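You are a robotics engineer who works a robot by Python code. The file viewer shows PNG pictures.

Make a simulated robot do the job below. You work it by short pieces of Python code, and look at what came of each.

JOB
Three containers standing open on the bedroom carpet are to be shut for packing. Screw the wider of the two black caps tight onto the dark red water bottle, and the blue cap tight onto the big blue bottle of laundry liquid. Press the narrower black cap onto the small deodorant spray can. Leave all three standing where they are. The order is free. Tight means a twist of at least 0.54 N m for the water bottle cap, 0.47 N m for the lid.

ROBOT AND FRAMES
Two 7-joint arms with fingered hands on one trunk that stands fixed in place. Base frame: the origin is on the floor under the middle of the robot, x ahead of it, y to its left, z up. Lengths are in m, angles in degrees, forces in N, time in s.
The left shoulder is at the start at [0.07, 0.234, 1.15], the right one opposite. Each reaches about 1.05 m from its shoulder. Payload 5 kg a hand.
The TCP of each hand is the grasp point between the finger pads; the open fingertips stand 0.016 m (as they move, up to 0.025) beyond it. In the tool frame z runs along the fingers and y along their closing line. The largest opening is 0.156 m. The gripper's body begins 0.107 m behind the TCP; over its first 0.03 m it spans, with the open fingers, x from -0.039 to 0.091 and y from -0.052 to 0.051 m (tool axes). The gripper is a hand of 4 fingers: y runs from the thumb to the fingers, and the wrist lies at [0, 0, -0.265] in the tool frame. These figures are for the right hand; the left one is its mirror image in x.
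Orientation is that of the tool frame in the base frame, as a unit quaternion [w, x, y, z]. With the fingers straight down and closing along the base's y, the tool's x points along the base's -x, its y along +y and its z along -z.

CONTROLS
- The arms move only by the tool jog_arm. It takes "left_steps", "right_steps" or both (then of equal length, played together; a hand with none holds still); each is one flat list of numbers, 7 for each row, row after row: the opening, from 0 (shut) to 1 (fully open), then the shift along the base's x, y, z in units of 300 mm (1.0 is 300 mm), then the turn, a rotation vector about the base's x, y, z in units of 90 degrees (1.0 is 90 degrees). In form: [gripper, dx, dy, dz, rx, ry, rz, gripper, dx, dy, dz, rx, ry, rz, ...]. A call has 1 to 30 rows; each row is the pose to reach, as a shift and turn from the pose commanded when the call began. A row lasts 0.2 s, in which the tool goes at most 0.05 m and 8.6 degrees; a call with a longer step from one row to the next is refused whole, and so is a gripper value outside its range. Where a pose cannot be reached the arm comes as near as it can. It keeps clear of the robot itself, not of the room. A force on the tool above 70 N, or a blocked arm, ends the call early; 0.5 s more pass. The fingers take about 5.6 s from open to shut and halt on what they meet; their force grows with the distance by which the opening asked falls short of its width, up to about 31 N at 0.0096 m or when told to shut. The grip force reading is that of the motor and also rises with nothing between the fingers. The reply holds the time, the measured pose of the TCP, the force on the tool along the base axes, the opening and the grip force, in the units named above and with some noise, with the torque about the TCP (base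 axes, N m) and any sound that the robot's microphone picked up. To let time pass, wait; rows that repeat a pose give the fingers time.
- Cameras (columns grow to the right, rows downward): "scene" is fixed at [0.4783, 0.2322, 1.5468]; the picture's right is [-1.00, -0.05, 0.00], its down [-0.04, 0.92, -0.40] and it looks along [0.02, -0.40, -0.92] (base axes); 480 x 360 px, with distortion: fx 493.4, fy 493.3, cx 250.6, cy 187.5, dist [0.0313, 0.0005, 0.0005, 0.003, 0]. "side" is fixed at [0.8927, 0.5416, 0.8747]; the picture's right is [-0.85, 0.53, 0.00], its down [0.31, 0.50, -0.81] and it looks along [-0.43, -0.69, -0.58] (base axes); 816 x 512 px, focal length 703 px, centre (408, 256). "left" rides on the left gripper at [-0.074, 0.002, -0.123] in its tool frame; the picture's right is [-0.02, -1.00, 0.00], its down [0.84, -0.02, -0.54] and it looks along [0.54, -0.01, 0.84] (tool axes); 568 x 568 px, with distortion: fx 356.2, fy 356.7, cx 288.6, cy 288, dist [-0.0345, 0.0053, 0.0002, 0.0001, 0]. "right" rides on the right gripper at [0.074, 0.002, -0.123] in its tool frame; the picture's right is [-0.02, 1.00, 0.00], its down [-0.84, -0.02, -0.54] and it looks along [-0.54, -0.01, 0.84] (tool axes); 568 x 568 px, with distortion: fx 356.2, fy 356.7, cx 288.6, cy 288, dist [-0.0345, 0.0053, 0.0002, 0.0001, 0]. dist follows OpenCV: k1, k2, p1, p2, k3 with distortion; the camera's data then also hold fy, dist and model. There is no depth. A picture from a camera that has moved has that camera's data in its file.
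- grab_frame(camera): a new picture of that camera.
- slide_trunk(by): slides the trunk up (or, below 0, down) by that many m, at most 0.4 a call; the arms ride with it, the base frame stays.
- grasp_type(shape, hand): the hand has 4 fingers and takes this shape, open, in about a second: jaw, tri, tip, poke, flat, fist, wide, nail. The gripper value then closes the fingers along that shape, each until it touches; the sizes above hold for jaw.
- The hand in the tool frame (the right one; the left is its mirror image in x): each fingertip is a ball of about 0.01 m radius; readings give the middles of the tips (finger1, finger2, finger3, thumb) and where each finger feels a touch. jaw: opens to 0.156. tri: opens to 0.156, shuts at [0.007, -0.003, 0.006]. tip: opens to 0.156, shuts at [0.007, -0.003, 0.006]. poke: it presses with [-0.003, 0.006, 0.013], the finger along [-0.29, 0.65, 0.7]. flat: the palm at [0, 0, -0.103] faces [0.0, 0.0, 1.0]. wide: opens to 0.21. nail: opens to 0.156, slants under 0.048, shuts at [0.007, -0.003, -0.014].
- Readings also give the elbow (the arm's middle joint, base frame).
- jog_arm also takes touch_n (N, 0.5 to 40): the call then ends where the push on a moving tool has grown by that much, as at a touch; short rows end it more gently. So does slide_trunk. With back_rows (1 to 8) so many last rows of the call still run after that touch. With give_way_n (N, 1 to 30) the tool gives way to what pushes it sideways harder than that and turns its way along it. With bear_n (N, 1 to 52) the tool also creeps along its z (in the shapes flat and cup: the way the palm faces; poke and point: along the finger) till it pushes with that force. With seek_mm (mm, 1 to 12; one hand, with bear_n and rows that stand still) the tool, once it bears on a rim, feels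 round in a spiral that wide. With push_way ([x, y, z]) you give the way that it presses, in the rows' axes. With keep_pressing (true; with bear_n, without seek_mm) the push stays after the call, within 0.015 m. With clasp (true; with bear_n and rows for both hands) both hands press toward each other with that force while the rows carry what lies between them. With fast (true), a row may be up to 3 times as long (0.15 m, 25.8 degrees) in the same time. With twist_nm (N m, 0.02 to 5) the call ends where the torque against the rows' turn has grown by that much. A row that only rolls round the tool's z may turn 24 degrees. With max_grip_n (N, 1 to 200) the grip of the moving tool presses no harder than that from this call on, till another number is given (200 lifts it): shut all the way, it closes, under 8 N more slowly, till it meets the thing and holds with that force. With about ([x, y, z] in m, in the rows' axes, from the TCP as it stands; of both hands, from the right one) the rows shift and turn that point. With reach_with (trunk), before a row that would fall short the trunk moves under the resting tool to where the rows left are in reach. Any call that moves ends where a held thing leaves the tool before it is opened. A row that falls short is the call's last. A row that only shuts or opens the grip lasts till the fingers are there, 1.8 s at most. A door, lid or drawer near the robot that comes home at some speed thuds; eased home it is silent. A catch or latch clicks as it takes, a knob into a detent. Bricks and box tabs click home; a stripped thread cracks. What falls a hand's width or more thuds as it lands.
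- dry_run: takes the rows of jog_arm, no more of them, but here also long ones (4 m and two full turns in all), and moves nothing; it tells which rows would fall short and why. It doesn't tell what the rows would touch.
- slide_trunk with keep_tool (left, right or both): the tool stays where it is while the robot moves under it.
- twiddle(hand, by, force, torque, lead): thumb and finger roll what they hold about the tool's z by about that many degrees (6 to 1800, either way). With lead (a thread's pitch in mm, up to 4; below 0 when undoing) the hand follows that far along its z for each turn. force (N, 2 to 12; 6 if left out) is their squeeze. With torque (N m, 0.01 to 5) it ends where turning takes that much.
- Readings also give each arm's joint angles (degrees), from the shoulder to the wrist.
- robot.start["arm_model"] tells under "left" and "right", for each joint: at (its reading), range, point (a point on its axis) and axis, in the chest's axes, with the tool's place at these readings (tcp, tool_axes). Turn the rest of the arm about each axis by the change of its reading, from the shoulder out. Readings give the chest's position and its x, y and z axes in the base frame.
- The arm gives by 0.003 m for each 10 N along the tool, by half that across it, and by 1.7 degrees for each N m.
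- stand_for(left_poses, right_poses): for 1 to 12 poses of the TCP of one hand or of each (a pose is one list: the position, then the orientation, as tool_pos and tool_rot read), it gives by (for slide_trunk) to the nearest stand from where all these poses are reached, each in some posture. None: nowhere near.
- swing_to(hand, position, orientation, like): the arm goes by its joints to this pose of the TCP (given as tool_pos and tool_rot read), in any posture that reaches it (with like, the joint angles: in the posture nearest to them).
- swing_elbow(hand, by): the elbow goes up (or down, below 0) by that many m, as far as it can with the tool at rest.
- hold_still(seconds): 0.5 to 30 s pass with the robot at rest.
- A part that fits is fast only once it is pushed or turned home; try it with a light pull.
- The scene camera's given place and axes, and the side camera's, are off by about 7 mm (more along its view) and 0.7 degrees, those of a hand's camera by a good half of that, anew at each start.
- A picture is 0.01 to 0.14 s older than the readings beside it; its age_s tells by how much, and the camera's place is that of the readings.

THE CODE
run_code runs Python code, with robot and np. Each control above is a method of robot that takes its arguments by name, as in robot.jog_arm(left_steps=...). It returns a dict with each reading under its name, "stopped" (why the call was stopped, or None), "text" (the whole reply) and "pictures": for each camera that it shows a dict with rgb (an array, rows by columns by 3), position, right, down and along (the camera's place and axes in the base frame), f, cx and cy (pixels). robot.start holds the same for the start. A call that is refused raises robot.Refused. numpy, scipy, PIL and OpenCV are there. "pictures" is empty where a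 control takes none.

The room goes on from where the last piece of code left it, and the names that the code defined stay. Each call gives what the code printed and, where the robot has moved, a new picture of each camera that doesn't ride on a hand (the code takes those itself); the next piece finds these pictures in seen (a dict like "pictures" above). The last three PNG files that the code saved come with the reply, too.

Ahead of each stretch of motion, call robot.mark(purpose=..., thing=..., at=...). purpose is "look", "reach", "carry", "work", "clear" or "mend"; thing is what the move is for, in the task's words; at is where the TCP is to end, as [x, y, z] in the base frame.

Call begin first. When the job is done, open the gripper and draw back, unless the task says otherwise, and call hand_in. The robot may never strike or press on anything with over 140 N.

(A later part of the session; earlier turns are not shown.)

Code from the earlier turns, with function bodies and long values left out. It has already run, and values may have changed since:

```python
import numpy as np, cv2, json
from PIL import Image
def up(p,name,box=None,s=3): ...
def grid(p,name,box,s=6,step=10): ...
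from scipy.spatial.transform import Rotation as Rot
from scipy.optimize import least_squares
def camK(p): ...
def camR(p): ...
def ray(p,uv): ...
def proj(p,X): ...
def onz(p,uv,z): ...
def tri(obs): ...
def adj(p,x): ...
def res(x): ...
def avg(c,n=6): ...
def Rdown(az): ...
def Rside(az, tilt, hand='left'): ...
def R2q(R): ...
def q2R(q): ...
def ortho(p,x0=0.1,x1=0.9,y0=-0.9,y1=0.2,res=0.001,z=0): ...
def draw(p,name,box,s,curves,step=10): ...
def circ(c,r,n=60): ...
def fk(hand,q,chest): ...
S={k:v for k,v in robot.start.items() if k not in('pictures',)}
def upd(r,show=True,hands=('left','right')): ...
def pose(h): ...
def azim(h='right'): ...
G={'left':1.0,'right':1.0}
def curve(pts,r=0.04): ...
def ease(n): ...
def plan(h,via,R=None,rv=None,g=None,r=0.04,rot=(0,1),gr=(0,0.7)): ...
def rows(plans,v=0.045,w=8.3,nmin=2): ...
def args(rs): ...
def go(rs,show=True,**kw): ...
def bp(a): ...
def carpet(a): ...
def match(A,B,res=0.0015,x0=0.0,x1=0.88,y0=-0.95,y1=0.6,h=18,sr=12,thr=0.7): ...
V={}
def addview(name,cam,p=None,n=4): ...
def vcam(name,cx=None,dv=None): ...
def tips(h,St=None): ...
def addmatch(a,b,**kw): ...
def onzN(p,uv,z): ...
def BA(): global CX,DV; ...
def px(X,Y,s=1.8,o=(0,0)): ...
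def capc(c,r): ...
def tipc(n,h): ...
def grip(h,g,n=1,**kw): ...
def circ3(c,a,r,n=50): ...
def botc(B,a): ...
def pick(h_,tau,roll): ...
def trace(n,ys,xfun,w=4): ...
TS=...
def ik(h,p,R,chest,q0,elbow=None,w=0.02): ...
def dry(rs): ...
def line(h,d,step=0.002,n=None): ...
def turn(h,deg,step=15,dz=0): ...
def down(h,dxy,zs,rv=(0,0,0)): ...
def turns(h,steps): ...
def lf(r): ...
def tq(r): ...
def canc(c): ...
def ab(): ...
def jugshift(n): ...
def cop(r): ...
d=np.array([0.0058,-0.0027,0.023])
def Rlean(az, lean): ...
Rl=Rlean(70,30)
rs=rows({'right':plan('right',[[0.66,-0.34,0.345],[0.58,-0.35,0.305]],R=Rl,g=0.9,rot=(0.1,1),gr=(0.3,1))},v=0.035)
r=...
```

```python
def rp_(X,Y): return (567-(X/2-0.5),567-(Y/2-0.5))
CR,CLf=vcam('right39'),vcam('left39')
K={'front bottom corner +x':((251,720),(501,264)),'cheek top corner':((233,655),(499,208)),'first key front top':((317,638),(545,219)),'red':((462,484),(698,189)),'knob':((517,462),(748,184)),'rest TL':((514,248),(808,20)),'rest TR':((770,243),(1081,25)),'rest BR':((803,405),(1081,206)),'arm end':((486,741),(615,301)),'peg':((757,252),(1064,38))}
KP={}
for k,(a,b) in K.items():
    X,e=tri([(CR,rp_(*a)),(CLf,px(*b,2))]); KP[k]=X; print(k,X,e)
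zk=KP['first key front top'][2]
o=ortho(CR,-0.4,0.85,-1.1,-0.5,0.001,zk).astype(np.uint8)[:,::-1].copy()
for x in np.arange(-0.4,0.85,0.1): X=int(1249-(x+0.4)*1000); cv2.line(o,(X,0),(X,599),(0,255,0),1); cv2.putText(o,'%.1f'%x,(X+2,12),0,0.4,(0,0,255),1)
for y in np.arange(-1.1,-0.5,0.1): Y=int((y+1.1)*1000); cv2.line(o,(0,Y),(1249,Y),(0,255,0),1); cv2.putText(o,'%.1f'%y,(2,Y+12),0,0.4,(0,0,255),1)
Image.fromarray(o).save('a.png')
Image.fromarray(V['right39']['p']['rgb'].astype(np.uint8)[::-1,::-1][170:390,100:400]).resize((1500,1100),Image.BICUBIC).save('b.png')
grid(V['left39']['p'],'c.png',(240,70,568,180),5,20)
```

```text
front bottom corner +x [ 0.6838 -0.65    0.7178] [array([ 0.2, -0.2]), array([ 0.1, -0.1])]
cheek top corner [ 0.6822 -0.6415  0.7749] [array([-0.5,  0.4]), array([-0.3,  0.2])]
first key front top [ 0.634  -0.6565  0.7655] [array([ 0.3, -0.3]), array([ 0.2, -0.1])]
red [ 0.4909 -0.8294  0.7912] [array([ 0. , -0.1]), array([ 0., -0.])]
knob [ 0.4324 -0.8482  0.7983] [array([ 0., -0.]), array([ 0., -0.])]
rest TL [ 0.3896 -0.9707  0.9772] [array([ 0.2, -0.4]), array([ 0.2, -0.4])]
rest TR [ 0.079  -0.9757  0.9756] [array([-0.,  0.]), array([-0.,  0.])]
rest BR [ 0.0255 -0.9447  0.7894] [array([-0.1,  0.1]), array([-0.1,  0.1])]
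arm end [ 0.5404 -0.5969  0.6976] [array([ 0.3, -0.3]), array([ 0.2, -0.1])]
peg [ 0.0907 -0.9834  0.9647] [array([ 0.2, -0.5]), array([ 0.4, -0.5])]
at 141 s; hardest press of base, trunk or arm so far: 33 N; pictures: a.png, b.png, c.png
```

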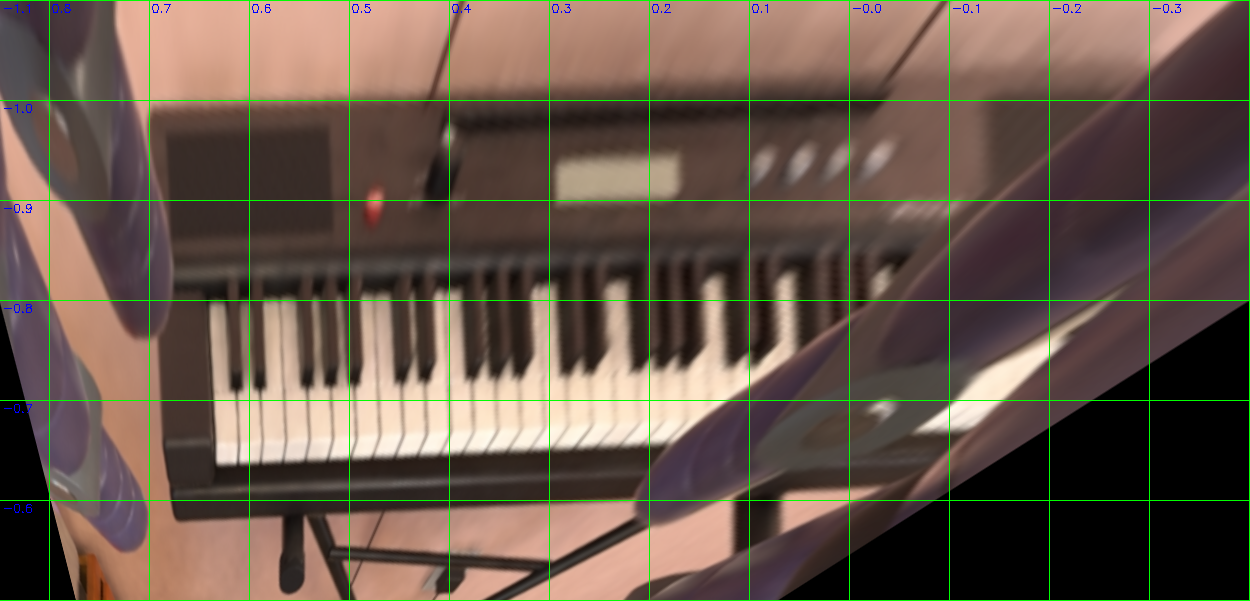

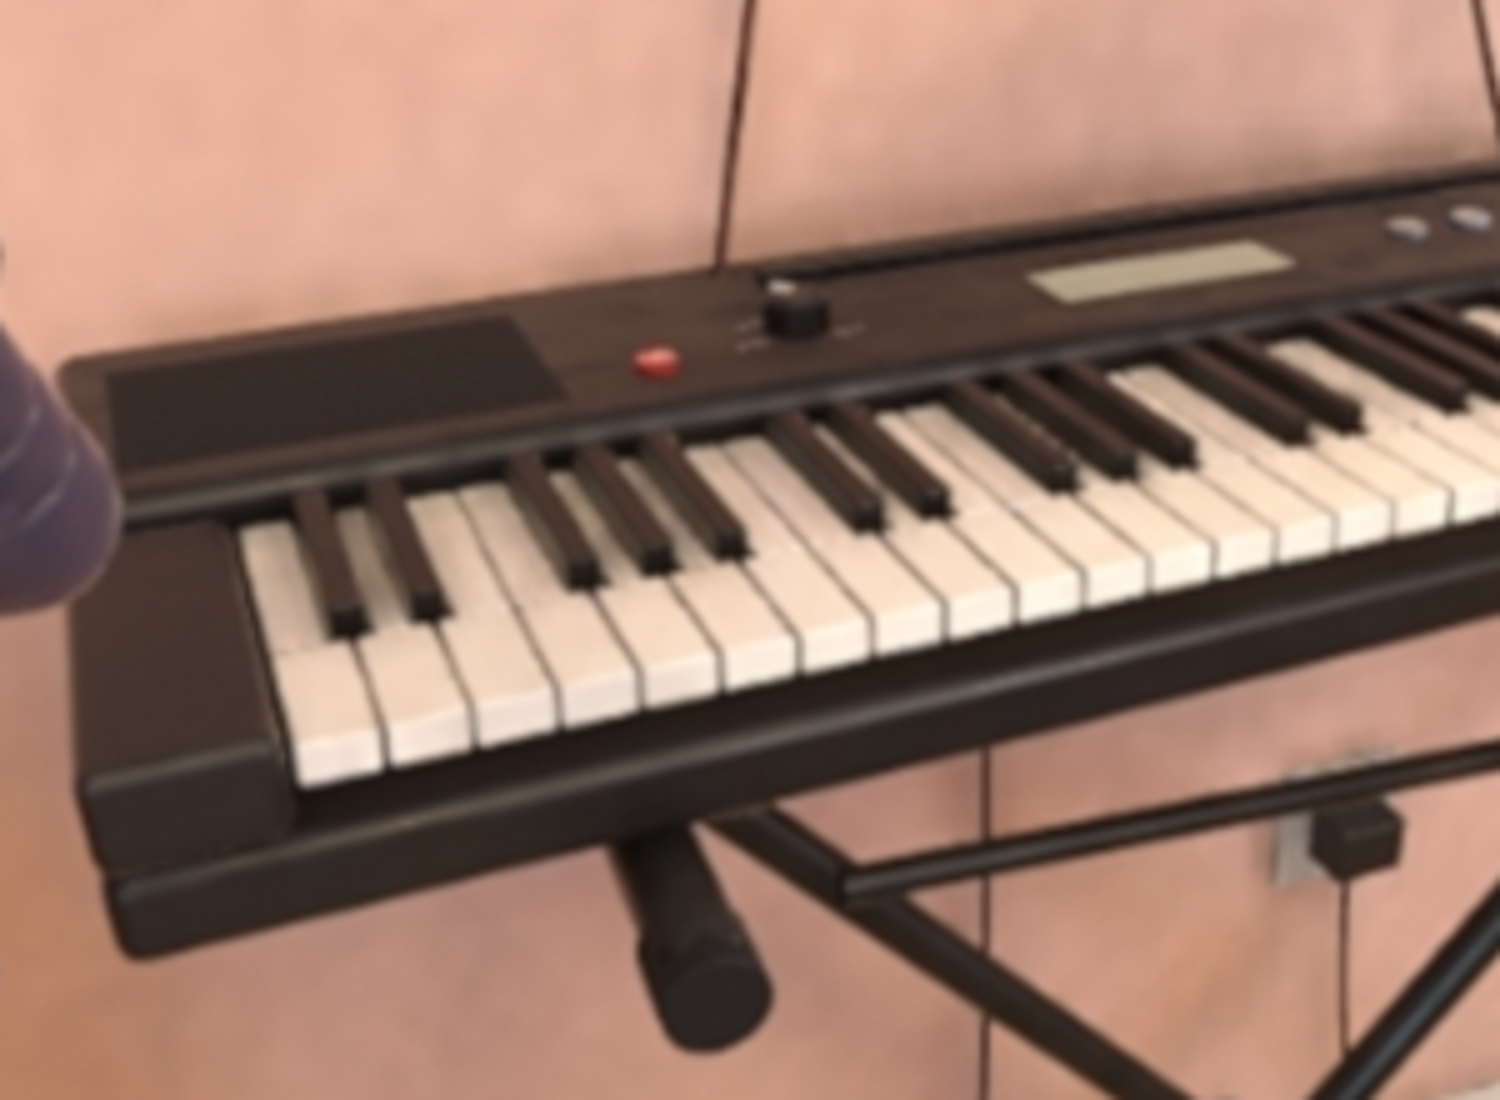

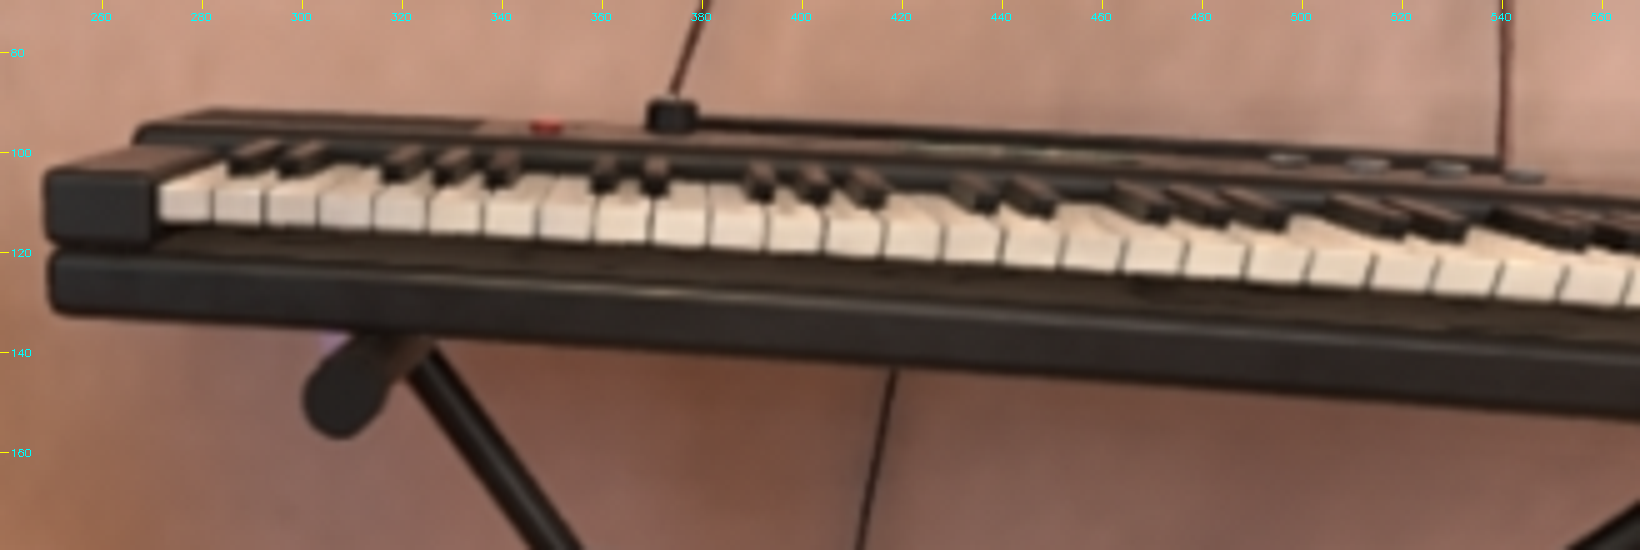

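```python
def trace2(n,poly,w=3):
    g=V[n]['p']['rgb'].mean(2); poly=np.array(poly,float); o=np.argsort(poly[:,1]); poly=poly[o]; out=[]
    for y in range(int(np.ceil(max(poly[0,1],1))),int(poly[-1,1])):
        x0=int(round(np.interp(y,poly[:,1],poly[:,0]))); seg=g[y,x0-w-1:x0+w+2]; bg=np.linspace(seg[0],seg[-1],len(seg)); d=np.clip(bg-seg,0,None)
        if min(seg[0],seg[-1])>85 and abs(seg[0]-seg[-1])<10 and d.max()>18 and (d>0.5*d.max()).sum()<=3: out.append((x0-w-1+(d**2@np.arange(len(d)))/(d**2).sum(),y))
    return np.array(out)
addview('side39','side');addview('scene39','scene')
bef={'side5':TS['5'][0],'scene5':TS['5'][1],'l1':trace2('l1',[px(805,0),px(768,135),px(735,235),px(712,305)]),'left5':trace2('left5',[px(912,0,2),px(905,85,2)])}
aft={'side39':trace('side39',range(8,118),lambda y:277.5+y*0.093),'scene39':trace('scene39',range(2,42),lambda y:326-y*0.2),'left39':trace2('left39',[px(836,292,2),px(818,400,2),px(797,505,2),px(775,600,2)]),'right39':trace2('right39',[rp_(594,640),rp_(594,760),rp_(591,835)])}
def fitcable(D,deg=2):
    zs=np.linspace(0.02,0.8,200)
    def cv(x): return np.c_[np.polyval(x[:deg+1],zs-0.4),np.polyval(x[deg+1:],zs-0.4),zs]
    def f(x,parts=False):
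        r={}
        for n,uv in D.items():
            p=proj(vcam(n),cv(x)); o=np.argsort(p[:,1]); r[n]=np.interp(uv[:,1],p[o,1],p[o,0])-uv[:,0]
            if parts: print(n,len(uv),'rms',np.sqrt(np.mean(r[n]**2)).round(2),'z',np.interp(uv[[0,-1],1],p[o,1],zs[o]).round(2))
        return np.r_[np.concatenate(list(r.values())),x[0]*20,x[deg+1]*20]
    x0=np.zeros(2*deg+2);x0[deg]=0.28;x0[-1]=-0.95; so=least_squares(f,x0,loss='soft_l1'); f(so.x,True)
    return np.array([[np.polyval(so.x[:deg+1],z-0.4),np.polyval(so.x[deg+1:],z-0.4),z] for z in(0.1,0.3,0.5,0.6,0.74)])
cb_,ca_=fitcable(bef),fitcable(aft); print(cb_);print(ca_);print(ca_-cb_)
print('feet ends',[onz(vcam('scene'),px(*p,2.5),0.018) for p in[(596,381),(610,155),(1043,397),(1021,165)]])
print('kbd back corner',onz(CR,rp_(224,485),0.787),'back edge',onz(CR,rp_(930,388),0.787))
print('front edge',[onz(CR,rp_(*p),0.714) for p in[(262,723),(560,645),(860,572)]],[onz(CLf,px(*p,2),0.714) for p in[(510,267),(836,288),(1130,308)]])
```

```text
side5 91 rms 0.29 z [0.4  0.19]
scene5 28 rms 0.47 z [0.38 0.16]
l1 108 rms 0.77 z [0.51 0.1 ]
left5 17 rms 1.66 z [0.07 0.04]
side39 110 rms 0.12 z [0.41 0.15]
scene39 24 rms 0.29 z [0.32 0.13]
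left39 74 rms 0.16 z [0.6  0.21]
right39 30 rms 0.24 z [0.14 0.48]
[[ 0.2929 -0.9363  0.1   ]
 [ 0.2866 -0.9197  0.3   ]
 [ 0.2792 -0.9039  0.5   ]
 [ 0.2751 -0.8963  0.6   ]
 [ 0.2687 -0.8861  0.74  ]]
[[ 0.2936 -0.9741  0.1   ]
 [ 0.2914 -0.9707  0.3   ]
 [ 0.2924 -0.9746  0.5   ]
 [ 0.2941 -0.9792  0.6   ]
 [ 0.2979 -0.9888  0.74  ]]
[[ 0.0007 -0.0378  0.    ]
 [ 0.0047 -0.0511  0.    ]
 [ 0.0132 -0.0707  0.    ]
 [ 0.0191 -0.0829  0.    ]
 [ 0.0292 -0.1027  0.    ]]
feet ends [array([ 0.5593, -0.5676,  0.018 ]), array([ 0.5589, -0.955 ,  0.018 ]), array([-0.0605, -0.569 ,  0.018 ]), array([-0.0615, -0.9608,  0.018 ])]
kbd back corner [ 0.6946 -0.9242  0.787 ] back edge [-0.2027 -0.9609  0.787 ]
front edge [array([ 0.6775, -0.6496,  0.714 ]), array([ 0.4613, -0.6632,  0.714 ]), array([ 0.1633, -0.6719,  0.714 ])] [array([ 0.676, -0.657,  0.714]), array([ 0.3202, -0.6694,  0.714 ]), array([ 0.0313, -0.6933,  0.714 ])]
at 141 s; hardest press of base, trunk or arm so far: 33 N; pictures: none, as the robot has not moved
```

```python
b2={'side':trace('side',range(12,120),lambda y:292+y*0.025),'scene':trace('scene',range(2,45),lambda y:331-y*0.29),'l1':trace2('l1',[px(805,0),px(768,135),px(735,235),px(722,275)])}
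print(np.polyfit(b2['side'][:,1],b2['side'][:,0],1)); print(fitcable(b2))
def Rflat(az,sy=1,tilt=0):
    a=np.radians(az);t=np.radians(tilt); z=np.array([np.cos(a)*np.cos(t),np.sin(a)*np.cos(t),-np.sin(t)]); y=sy*np.array([np.cos(a)*np.sin(t),np.sin(a)*np.sin(t),np.cos(t)]); return np.c_[np.cross(y,z),y,z]
q0=np.array(S['right_joint angles'])
for sy in(1,-1):
  for tz in(1.18,):
    ch=np.array([0,0,tz])
    for seed in([30,10,0,40,90,-60,0],[30,10,0,40,-90,60,0]):
        qa,e,el=ik('right',np.array([0.682,-0.675,0.745]),Rflat(-75,sy),ch,np.array(seed,float),elbow=np.array([0.25,-0.33,0.87])); print(sy,'A',qa.round(0),round(e,4),el)
        qb,e,el=ik('right',np.array([-0.23,-0.72,0.745]),Rflat(-95,sy),ch,qa,elbow=np.array([-0.25,-0.30,1.05])); print(sy,'B',qb.round(0),round(e,4),el)
    print(robot.stand_for(right_poses=[[0.682,-0.675,0.745]+R2q(Rflat(-75,sy))])['text'],robot.stand_for(right_poses=[[-0.23,-0.72,0.745]+R2q(Rflat(-95,sy)),[-0.22,-0.56,0.745]+R2q(Rflat(-100,sy))])['text'])
```

```text
[  0.0255 292.4318]
side 91 rms 0.13 z [0.4  0.19]
scene 28 rms 0.1 z [0.37 0.17]
l1 94 rms 0.08 z [0.51 0.16]
[[ 0.3013 -0.9277  0.1   ]
 [ 0.2856 -0.921   0.3   ]
 [ 0.2788 -0.9156  0.5   ]
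 [ 0.2788 -0.9134  0.6   ]
 [ 0.2825 -0.9107  0.74  ]]
1 A [ 21.  15.   5.  45. -89. -63. 115.] 0.0 [ 0.2212 -0.3243  0.8745]
1 B [ -66.  -20.   54.   90. -111.  -41.  172.] 0.0043 [-0.2326 -0.1403  1.0241]
1 A [ 18.  14.   7.  66.  99.  63. -86.] 0.0 [ 0.2083 -0.3233  0.8681]
1 B [-66. -22.  51. 108.  85.  39. -31.] 0.0001 [-0.228  -0.1252  1.025 ]
by: -0.4 by: -0.1
-1 A [ 46. -15.  89.  58. 164. -38. -34.] 0.0001 [ 0.3182 -0.1718  0.937 ]
-1 B [ -0. -23. 128. 108. 105. -31.  89.] 0.0002 [ 0.0477 -0.1201  0.8467]
-1 A [ 21.  14.   5.  45. -90. -63. -65.] 0.0 [ 0.2211 -0.324   0.8743]
-1 B [ -66.  -20.   55.   89. -115.  -40.   -3.] 0.0001 [-0.2324 -0.1383  1.0249]
by: -0.4 by: -0.2
at 141 s; hardest press of base, trunk or arm so far: 33 N; pictures: scene, side
```

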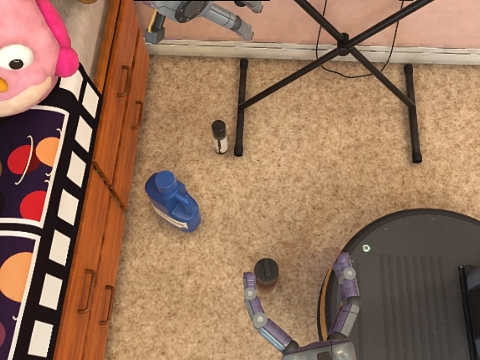

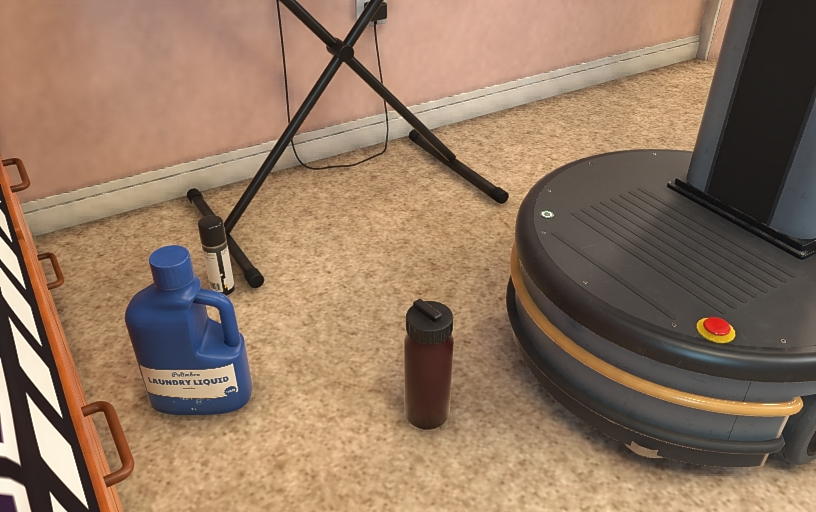

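```python
def sim(q1,ch,n=7):
    q0=np.array(S['right_joint angles'])
    for t in np.linspace(0,1,n):
        T_,R_,pts=fk('right',q0+(q1-q0)*t,ch); print(round(t,2),T_.round(3),R_[:,2].round(2),'elbow',pts[3].round(3),'wrist',pts[5].round(3))
ch=np.array(S['chest position'])
RA=Rflat(-86,-1); preA=np.array([0.674,-0.555,0.745])
qa,e,el=ik('right',preA+[0,0,0.27],RA,ch,np.array([21,15,5,55,-89,-63,-65.]),elbow=np.array([0.22,-0.30,1.09])); print(qa,e,el); sim(qa,ch)
print(ik('right',np.array([0.682,-0.675,0.745]),RA,ch-[0,0,0.27],qa,elbow=el-[0,0,0.27]))
for tz in(1.3,1.36):
  for eb in([-0.2,-0.36,tz-0.2],[-0.12,-0.45,tz-0.2]):
    for p in([-0.23,-0.72,0.745],[-0.21,-0.54,0.745]):
        print(tz,p,*[np.round(x,3) for x in ik('right',np.array(p),Rflat(-95,-1),np.array([0,0,tz]),np.array([-40,20,0,60,-80,-60,-20.]),elbow=np.array(eb))])
```

```text
[ 24.1627  11.2329 -11.7707  50.26   -75.0352 -87.8494 -73.0251] 1.317978703686536e-05 [ 0.2407 -0.2957  1.1036]
0.0 [ 0.58  -0.35   0.946] [-0.17 -0.47 -0.86] elbow [ 0.255 -0.446  1.193] wrist [ 0.626 -0.225  1.174]
0.17 [ 0.646 -0.397  0.968] [-0.02 -0.58 -0.82] elbow [ 0.258 -0.422  1.175] wrist [ 0.651 -0.245  1.184]
0.33 [ 0.685 -0.451  0.993] [ 0.07 -0.7  -0.71] elbow [ 0.259 -0.398  1.158] wrist [ 0.667 -0.264  1.181]
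0.5 [ 0.698 -0.501  1.015] [ 0.08 -0.83 -0.55] elbow [ 0.258 -0.373  1.142] wrist [ 0.675 -0.281  1.162]
0.67 [ 0.694 -0.538  1.028] [ 0.06 -0.93 -0.37] elbow [ 0.254 -0.348  1.128] wrist [ 0.677 -0.293  1.127]
0.83 [ 0.683 -0.557  1.03 ] [ 0.04 -0.98 -0.18] elbow [ 0.249 -0.322  1.115] wrist [ 0.671 -0.297  1.078]
1.0 [ 0.674 -0.555  1.015] [ 0.07 -1.   -0.  ] elbow [ 0.241 -0.296  1.104] wrist [ 0.655 -0.291  1.015]
(array([ 29.6142,   9.9913,  12.2255,  39.6355, -94.4219, -70.7782, -69.4928]), np.float64(2.1324097665619232e-05), array([ 0.2681, -0.3017,  0.8522]))
1.3 [-0.23, -0.72, 0.745] [-66.      6.031  23.327  64.799 -89.083 -66.382  -1.29 ] 0.0 [-0.236 -0.283  1.131]
1.3 [-0.21, -0.54, 0.745] [ -66.     -21.169   30.636   77.549 -114.135  -67.368   -1.721] 0.0 [-0.223 -0.122  1.139]
1.3 [-0.23, -0.72, 0.745] [-66.      6.106  23.228  64.758 -88.982 -66.457  -1.278] 0.0 [-0.236 -0.284  1.131]
1.3 [-0.21, -0.54, 0.745] [ -66.     -21.135   30.602   77.527 -114.095  -67.404   -1.729] 0.0 [-0.223 -0.122  1.138]
1.36 [-0.23, -0.72, 0.745] [-57.885  21.025  -3.098  49.365 -66.803 -78.14    6.268] 0.0 [-0.191 -0.358  1.158]
1.36 [-0.21, -0.54, 0.745] [ -58.191   23.307  -30.265   64.625  -49.84  -103.946    5.766] 0.0 [-0.195 -0.357  1.162]
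1.36 [-0.23, -0.72, 0.745] [-48.718  43.097 -52.112  54.879 -21.98  -92.891  18.761] 0.0 [-0.123 -0.455  1.164]
1.36 [-0.21, -0.54, 0.745] [ -42.828   39.222  -66.425   69.758  -15.022 -114.93    20.293] 0.0 [-0.119 -0.432  1.138]
at 141 s; hardest press of base, trunk or arm so far: 33 N; pictures: none, as the robot has not moved
```

```python
robot.mark(purpose='mend',thing='keyboard on the stand',at=[0.682,-0.672,0.745])
r=upd(robot.swing_to(hand='right',position=[float(x) for x in preA+[0,0,0.27]],orientation=R2q(RA),like=[float(x) for x in qa]),hands=('right',))
addview('right40','right')
if not r['stopped'] and tips('right')[:,1].min()>-0.58:
    r=upd(robot.slide_trunk(by=-0.27),hands=('right',))
addview('right41','right')
def seg(a,b,n=25): return np.linspace(a,b,n)
kc=[(seg([0.685,-0.643,0.714],[0.685,-0.643,0.775]),(0,255,0)),(seg([0.685,-0.643,0.775],[0.638,-0.645,0.775]),(0,255,0)),(seg([0.685,-0.643,0.714],[0.5,-0.651,0.714],60),(0,255,0)),(seg([0.638,-0.645,0.742],[0.638,-0.645,0.775]),(0,255,0))]
draw(vcam('right40'),'a.png',(0,0,568,568),2,kc,50);draw(vcam('right41'),'b.png',(0,0,568,568),2,kc,50)
```

```text
stopped: None clock 145.0 chest [-0.0004, -0.0004, 1.4058] {'hardest press of base, trunk or arm so far': '33 N', 'stops so far': 1}
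   right {'tool_pos': [0.674, -0.5558, 1.014], 'tool_rot': [-0.025, 0.025, -0.706, 0.707], 'ft_force': [0.6, 0.1, -0.3], 'wrist_torque': [-0.01, -0.02, 0.05], 'width': 0.1393, 'grasp_force': 0.0, 'shape': 'jaw', 'fingertips': [[0.0224, 0.0802, 0.0059], [-0.0217, 0.0799, 0.006], [-0.0225, -0.0803, 0.0065], [0.022, -0.08, 0.0064]], 'joint angles': [24.2, 12.3, -13.7, 50.4, -73.2, -88.6, -72.8], 'elbow': [0.2427, -0.2999, 1.1055]}
stopped: None clock 148.9 chest [0.0004, -0.0007, 1.1377] {'hardest press of base, trunk or arm so far': '33 N', 'stops so far': 1}
   right {'tool_pos': [0.6735, -0.5548, 0.7451], 'tool_rot': [-0.026, 0.024, -0.706, 0.707], 'ft_force': [0.5, 0.7, 0.0], 'wrist_torque': [0.0, -0.02, -0.04], 'width': 0.1393, 'grasp_force': 0.0, 'shape': 'jaw', 'fingertips': [[0.0224, 0.0802, 0.0059], [-0.0217, 0.0799, 0.006], [-0.0225, -0.0803, 0.0065], [0.022, -0.08, 0.0064]], 'joint angles': [24.1, 11.5, -12.2, 50.4, -74.6, -88.0, -72.9], 'elbow': [0.2406, -0.2981, 0.8337]}
at 149 s; hardest press of base, trunk or arm so far: 33 N; pictures: scene, side, a.png, b.png
```

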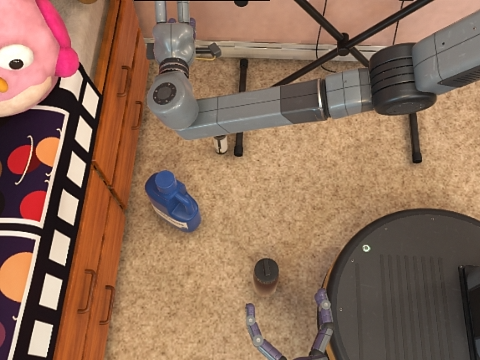

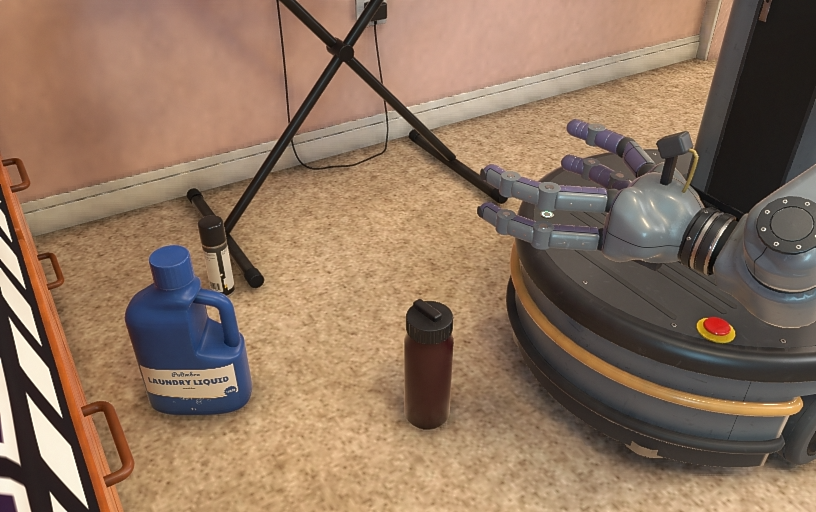

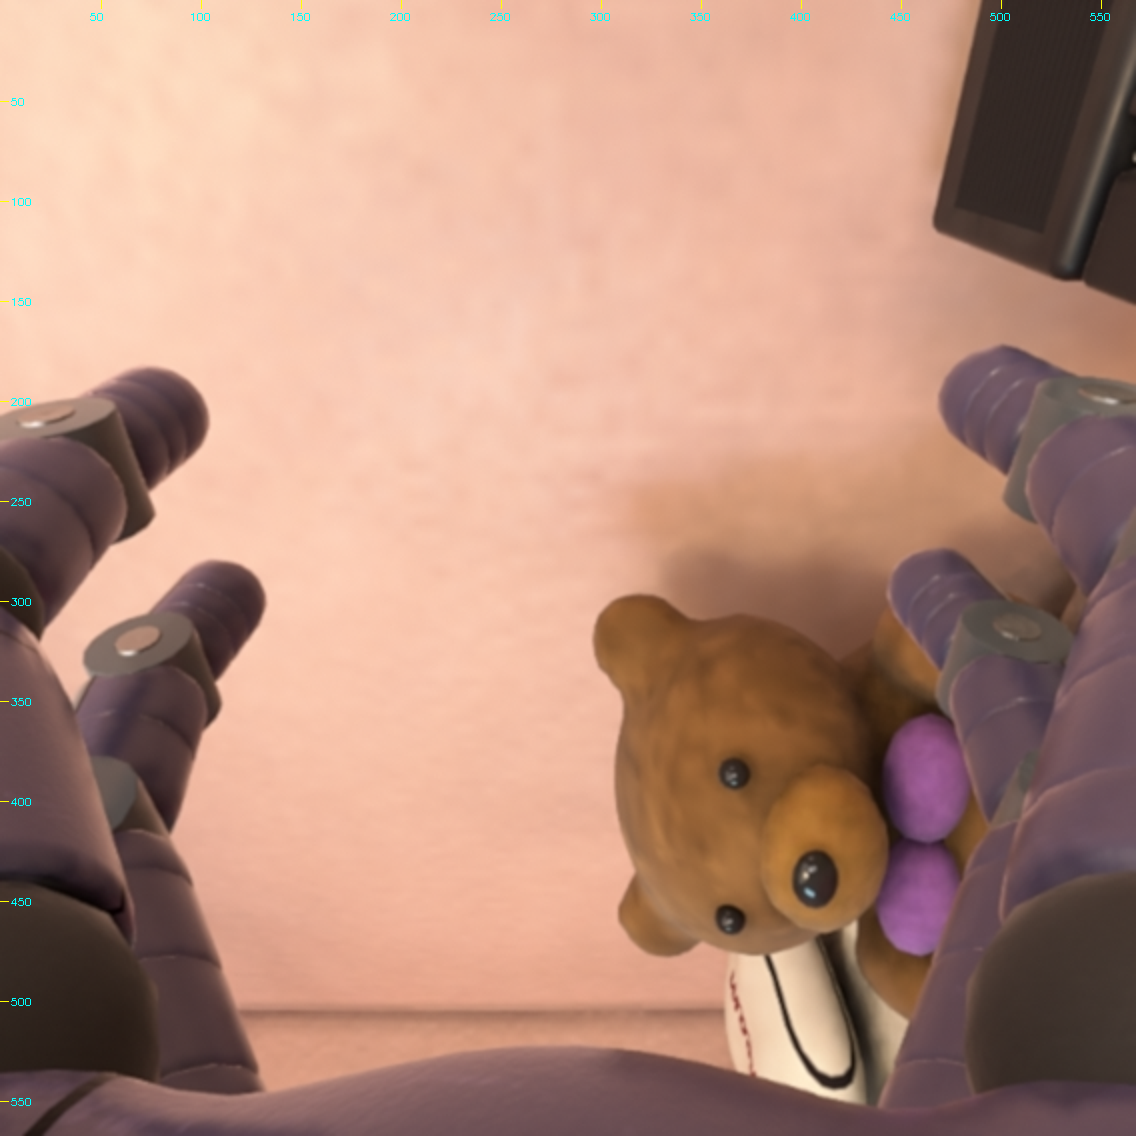

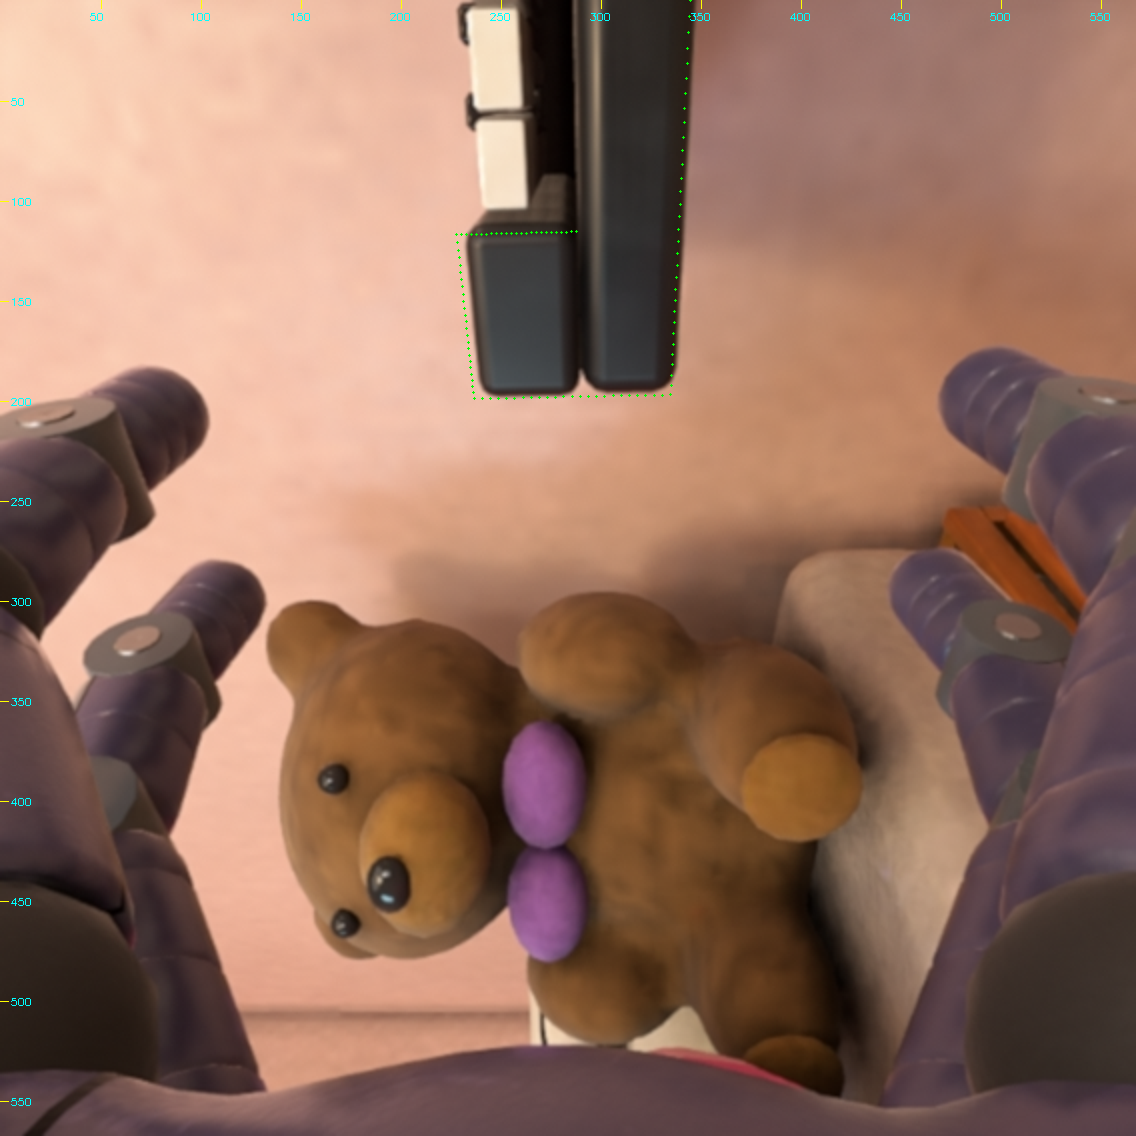

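```python
rs=rows({'right':plan('right',[[0.682,-0.61,0.743],[0.685,-0.675,0.743]],R=RA,g=0.62,gr=(0,0.9))},v=0.02)
if dry(rs):
    r=go(rs); print(tips('right'))
    t=tips('right')
    if not r['stopped'] and abs(t[3,0]-0.663)<0.006:
        r=grip('right',0.29,n=2,max_grip_n=31); print(tips('right'))
addview('right42','right'); draw(vcam('right42'),'a.png',(0,0,568,568),2,kc,50)
```

```text
8 rows: every row is in reach
stopped: None clock 151.0 chest [0.0003, -0.0008, 1.1376] {'hardest press of base, trunk or arm so far': '33 N', 'stops so far': 1}
   right {'tool_pos': [0.6866, -0.6759, 0.7427], 'tool_rot': [-0.026, 0.024, -0.706, 0.707], 'ft_force': [-0.2, -1.3, 0.2], 'wrist_torque': [0.0, -0.02, 0.0], 'width': 0.0941, 'grasp_force': 0.2, 'shape': 'jaw', 'fingertips': [[0.0222, 0.0538, 0.0069], [-0.0223, 0.0544, 0.0061], [-0.0224, -0.0538, 0.0059], [0.0222, -0.0572, 0.0072]], 'joint angles': [30.1, 18.8, -10.6, 38.5, -71.7, -77.9, -67.9], 'elbow': [0.2641, -0.3405, 0.8627], "joints allow a turn about the tool's z of": [240.0, -100.0]}
[[ 0.6651 -0.6844  0.6888]
 [ 0.7094 -0.6805  0.6884]
 [ 0.7092 -0.6801  0.7966]
 [ 0.6648 -0.6846  0.7998]]
stopped: None clock 152.7 chest [0.0002, -0.0006, 1.1376] {'hardest press of base, trunk or arm so far': '33 N', 'stops so far': 1}
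   right {'tool_pos': [0.6866, -0.6761, 0.7427], 'tool_rot': [-0.025, 0.025, -0.706, 0.707], 'ft_force': [0.4, -0.7, 1.9], 'mean force': [0.16, -0.42, 0.89], 'wrist_torque': [-0.03, 0.0, 0.04], 'width': 0.0462, 'grasp_force': 7.5, 'shape': 'jaw', 'fingertips': [[0.0223, 0.0363, 0.0053], [-0.022, 0.0101, 0.0003], [-0.0218, -0.0097, 0.0006], [0.0217, -0.0386, 0.0056]], 'touch': [[0.0217, 0.0297, 0.0064], None, None, [0.0221, -0.0319, 0.0056]], 'joint angles': [30.0, 18.8, -10.6, 38.5, -71.7, -77.9, -67.9], 'elbow': [0.2664, -0.3421, 0.863], "joints allow a turn about the tool's z of": [240.0, -100.0]}
[[ 0.6647 -0.683   0.7064]
 [ 0.7086 -0.6749  0.7326]
 [ 0.7084 -0.6751  0.7524]
 [ 0.6653 -0.6832  0.7813]]
at 153 s; hardest press of base, trunk or arm so far: 33 N; pictures: scene, side, a.png
```

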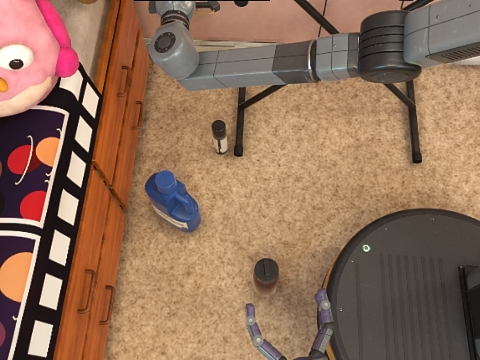

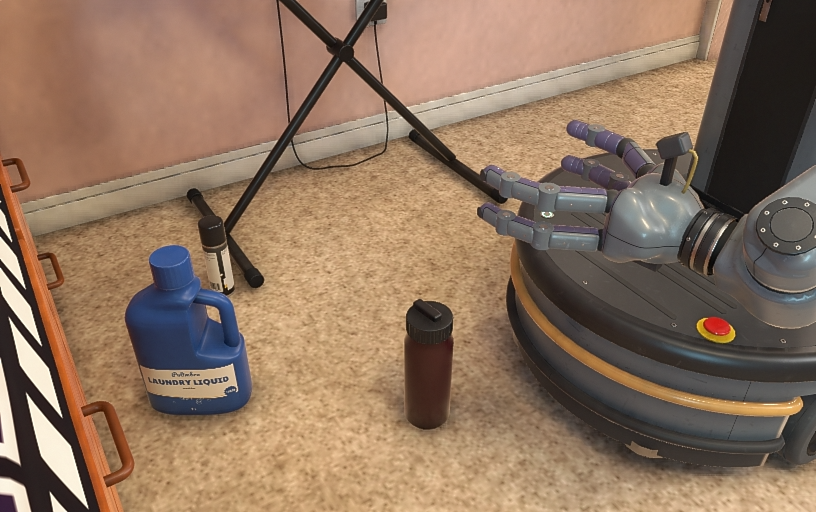

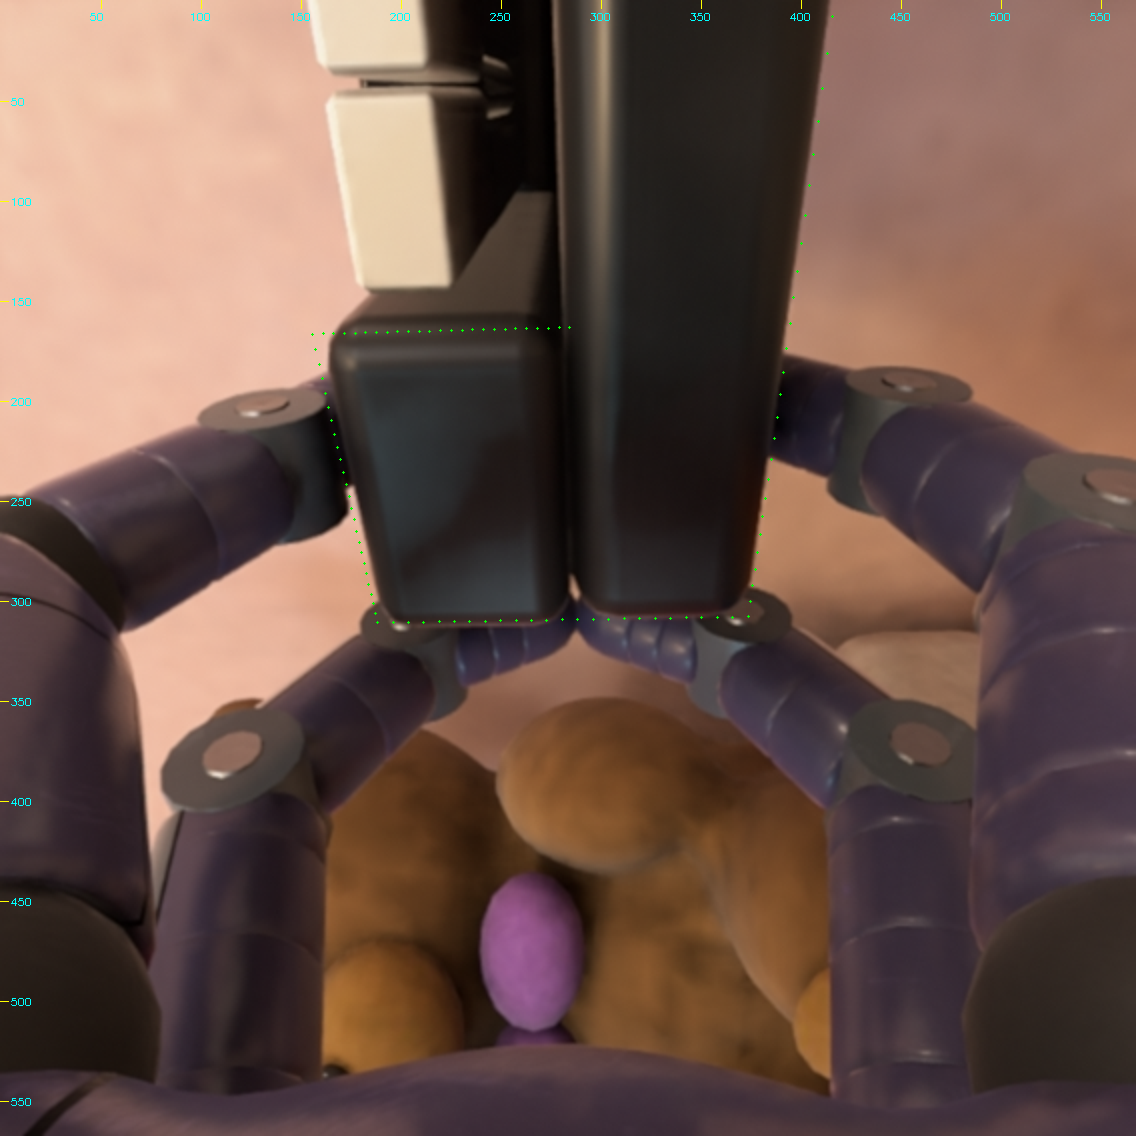

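```python
r=grip('right',0.0,n=1)
def arc(piv,gp,th,n,lift=0):
    T=pose('right')[0]; out=[]
    for s in ease(n):
        Rz=Rot.from_rotvec([0,0,th*s]).as_matrix(); p=np.r_[piv,T[2]]+Rz@(T-np.r_[piv,T[2]])+[0,0,lift*min(1,3*s)]
        out.append(np.r_[G['right'],(p-T)/0.3,0,0,np.degrees(th*s)/90])
    return {'right':np.array(out)}
if S['right_grasp_force']>12:
    rs=arc([-0.043,-0.81],None,0.04,8,lift=0.003)
    if dry(rs): r=go(rs,touch_n=30)
addview('right43','right'); draw(vcam('right43'),'a.png',(0,0,568,568),2,kc,50)
```

```text
stopped: None clock 153.5 chest [0.0001, -0.0007, 1.1376] {'hardest press of base, trunk or arm so far': '33 N', 'stops so far': 1}
   right {'tool_pos': [0.6866, -0.676, 0.7427], 'tool_rot': [-0.026, 0.024, -0.706, 0.707], 'ft_force': [0.5, -1.4, 2.7], 'mean force': [0.17, -1.48, 2.31], 'wrist_torque': [-0.03, 0.06, 0.04], 'width': 0.0448, 'grasp_force': 30.7, 'shape': 'jaw', 'fingertips': [[0.0223, 0.0363, 0.0053], [-0.0227, 0.0076, -0.0019], [-0.0221, -0.007, -0.0018], [0.022, -0.0379, 0.0059]], 'touch': [[0.022, 0.0303, 0.0059], None, None, [0.0221, -0.0317, 0.0065]], 'joint angles': [30.1, 18.9, -10.6, 38.4, -71.7, -77.9, -67.9], 'elbow': [0.2664, -0.3421, 0.863], "joints allow a turn about the tool's z of": [240.0, -100.0]}
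8 rows: every row is in reach
stopped: None clock 155.5 chest [0.0002, 0.0006, 1.1378] {'hardest press of base, trunk or arm so far': '33 N', 'stops so far': 1}
   right {'tool_pos': [0.6789, -0.6492, 0.7458], 'tool_rot': [0.037, -0.038, 0.708, -0.705], 'ft_force': [-1.0, -6.3, -1.6], 'wrist_torque': [0.07, -0.1, 0.13], 'width': 0.0437, 'grasp_force': 31.5, 'shape': 'jaw', 'fingertips': [[0.0223, 0.0371, 0.0067], [-0.0227, 0.0076, -0.0019], [-0.0221, -0.007, -0.0018], [0.0226, -0.037, 0.0058]], 'touch': [[0.0214, 0.0308, 0.0072], None, None, [0.022, -0.0317, 0.0059]], 'joint angles': [25.1, 18.3, -10.5, 46.8, -71.3, -79.1, -71.1], 'elbow': [0.2422, -0.3377, 0.8512], "joints allow a turn about the tool's z of": [240.0, -100.0]}
at 156 s; hardest press of base, trunk or arm so far: 33 N; pictures: scene, side, a.png
```

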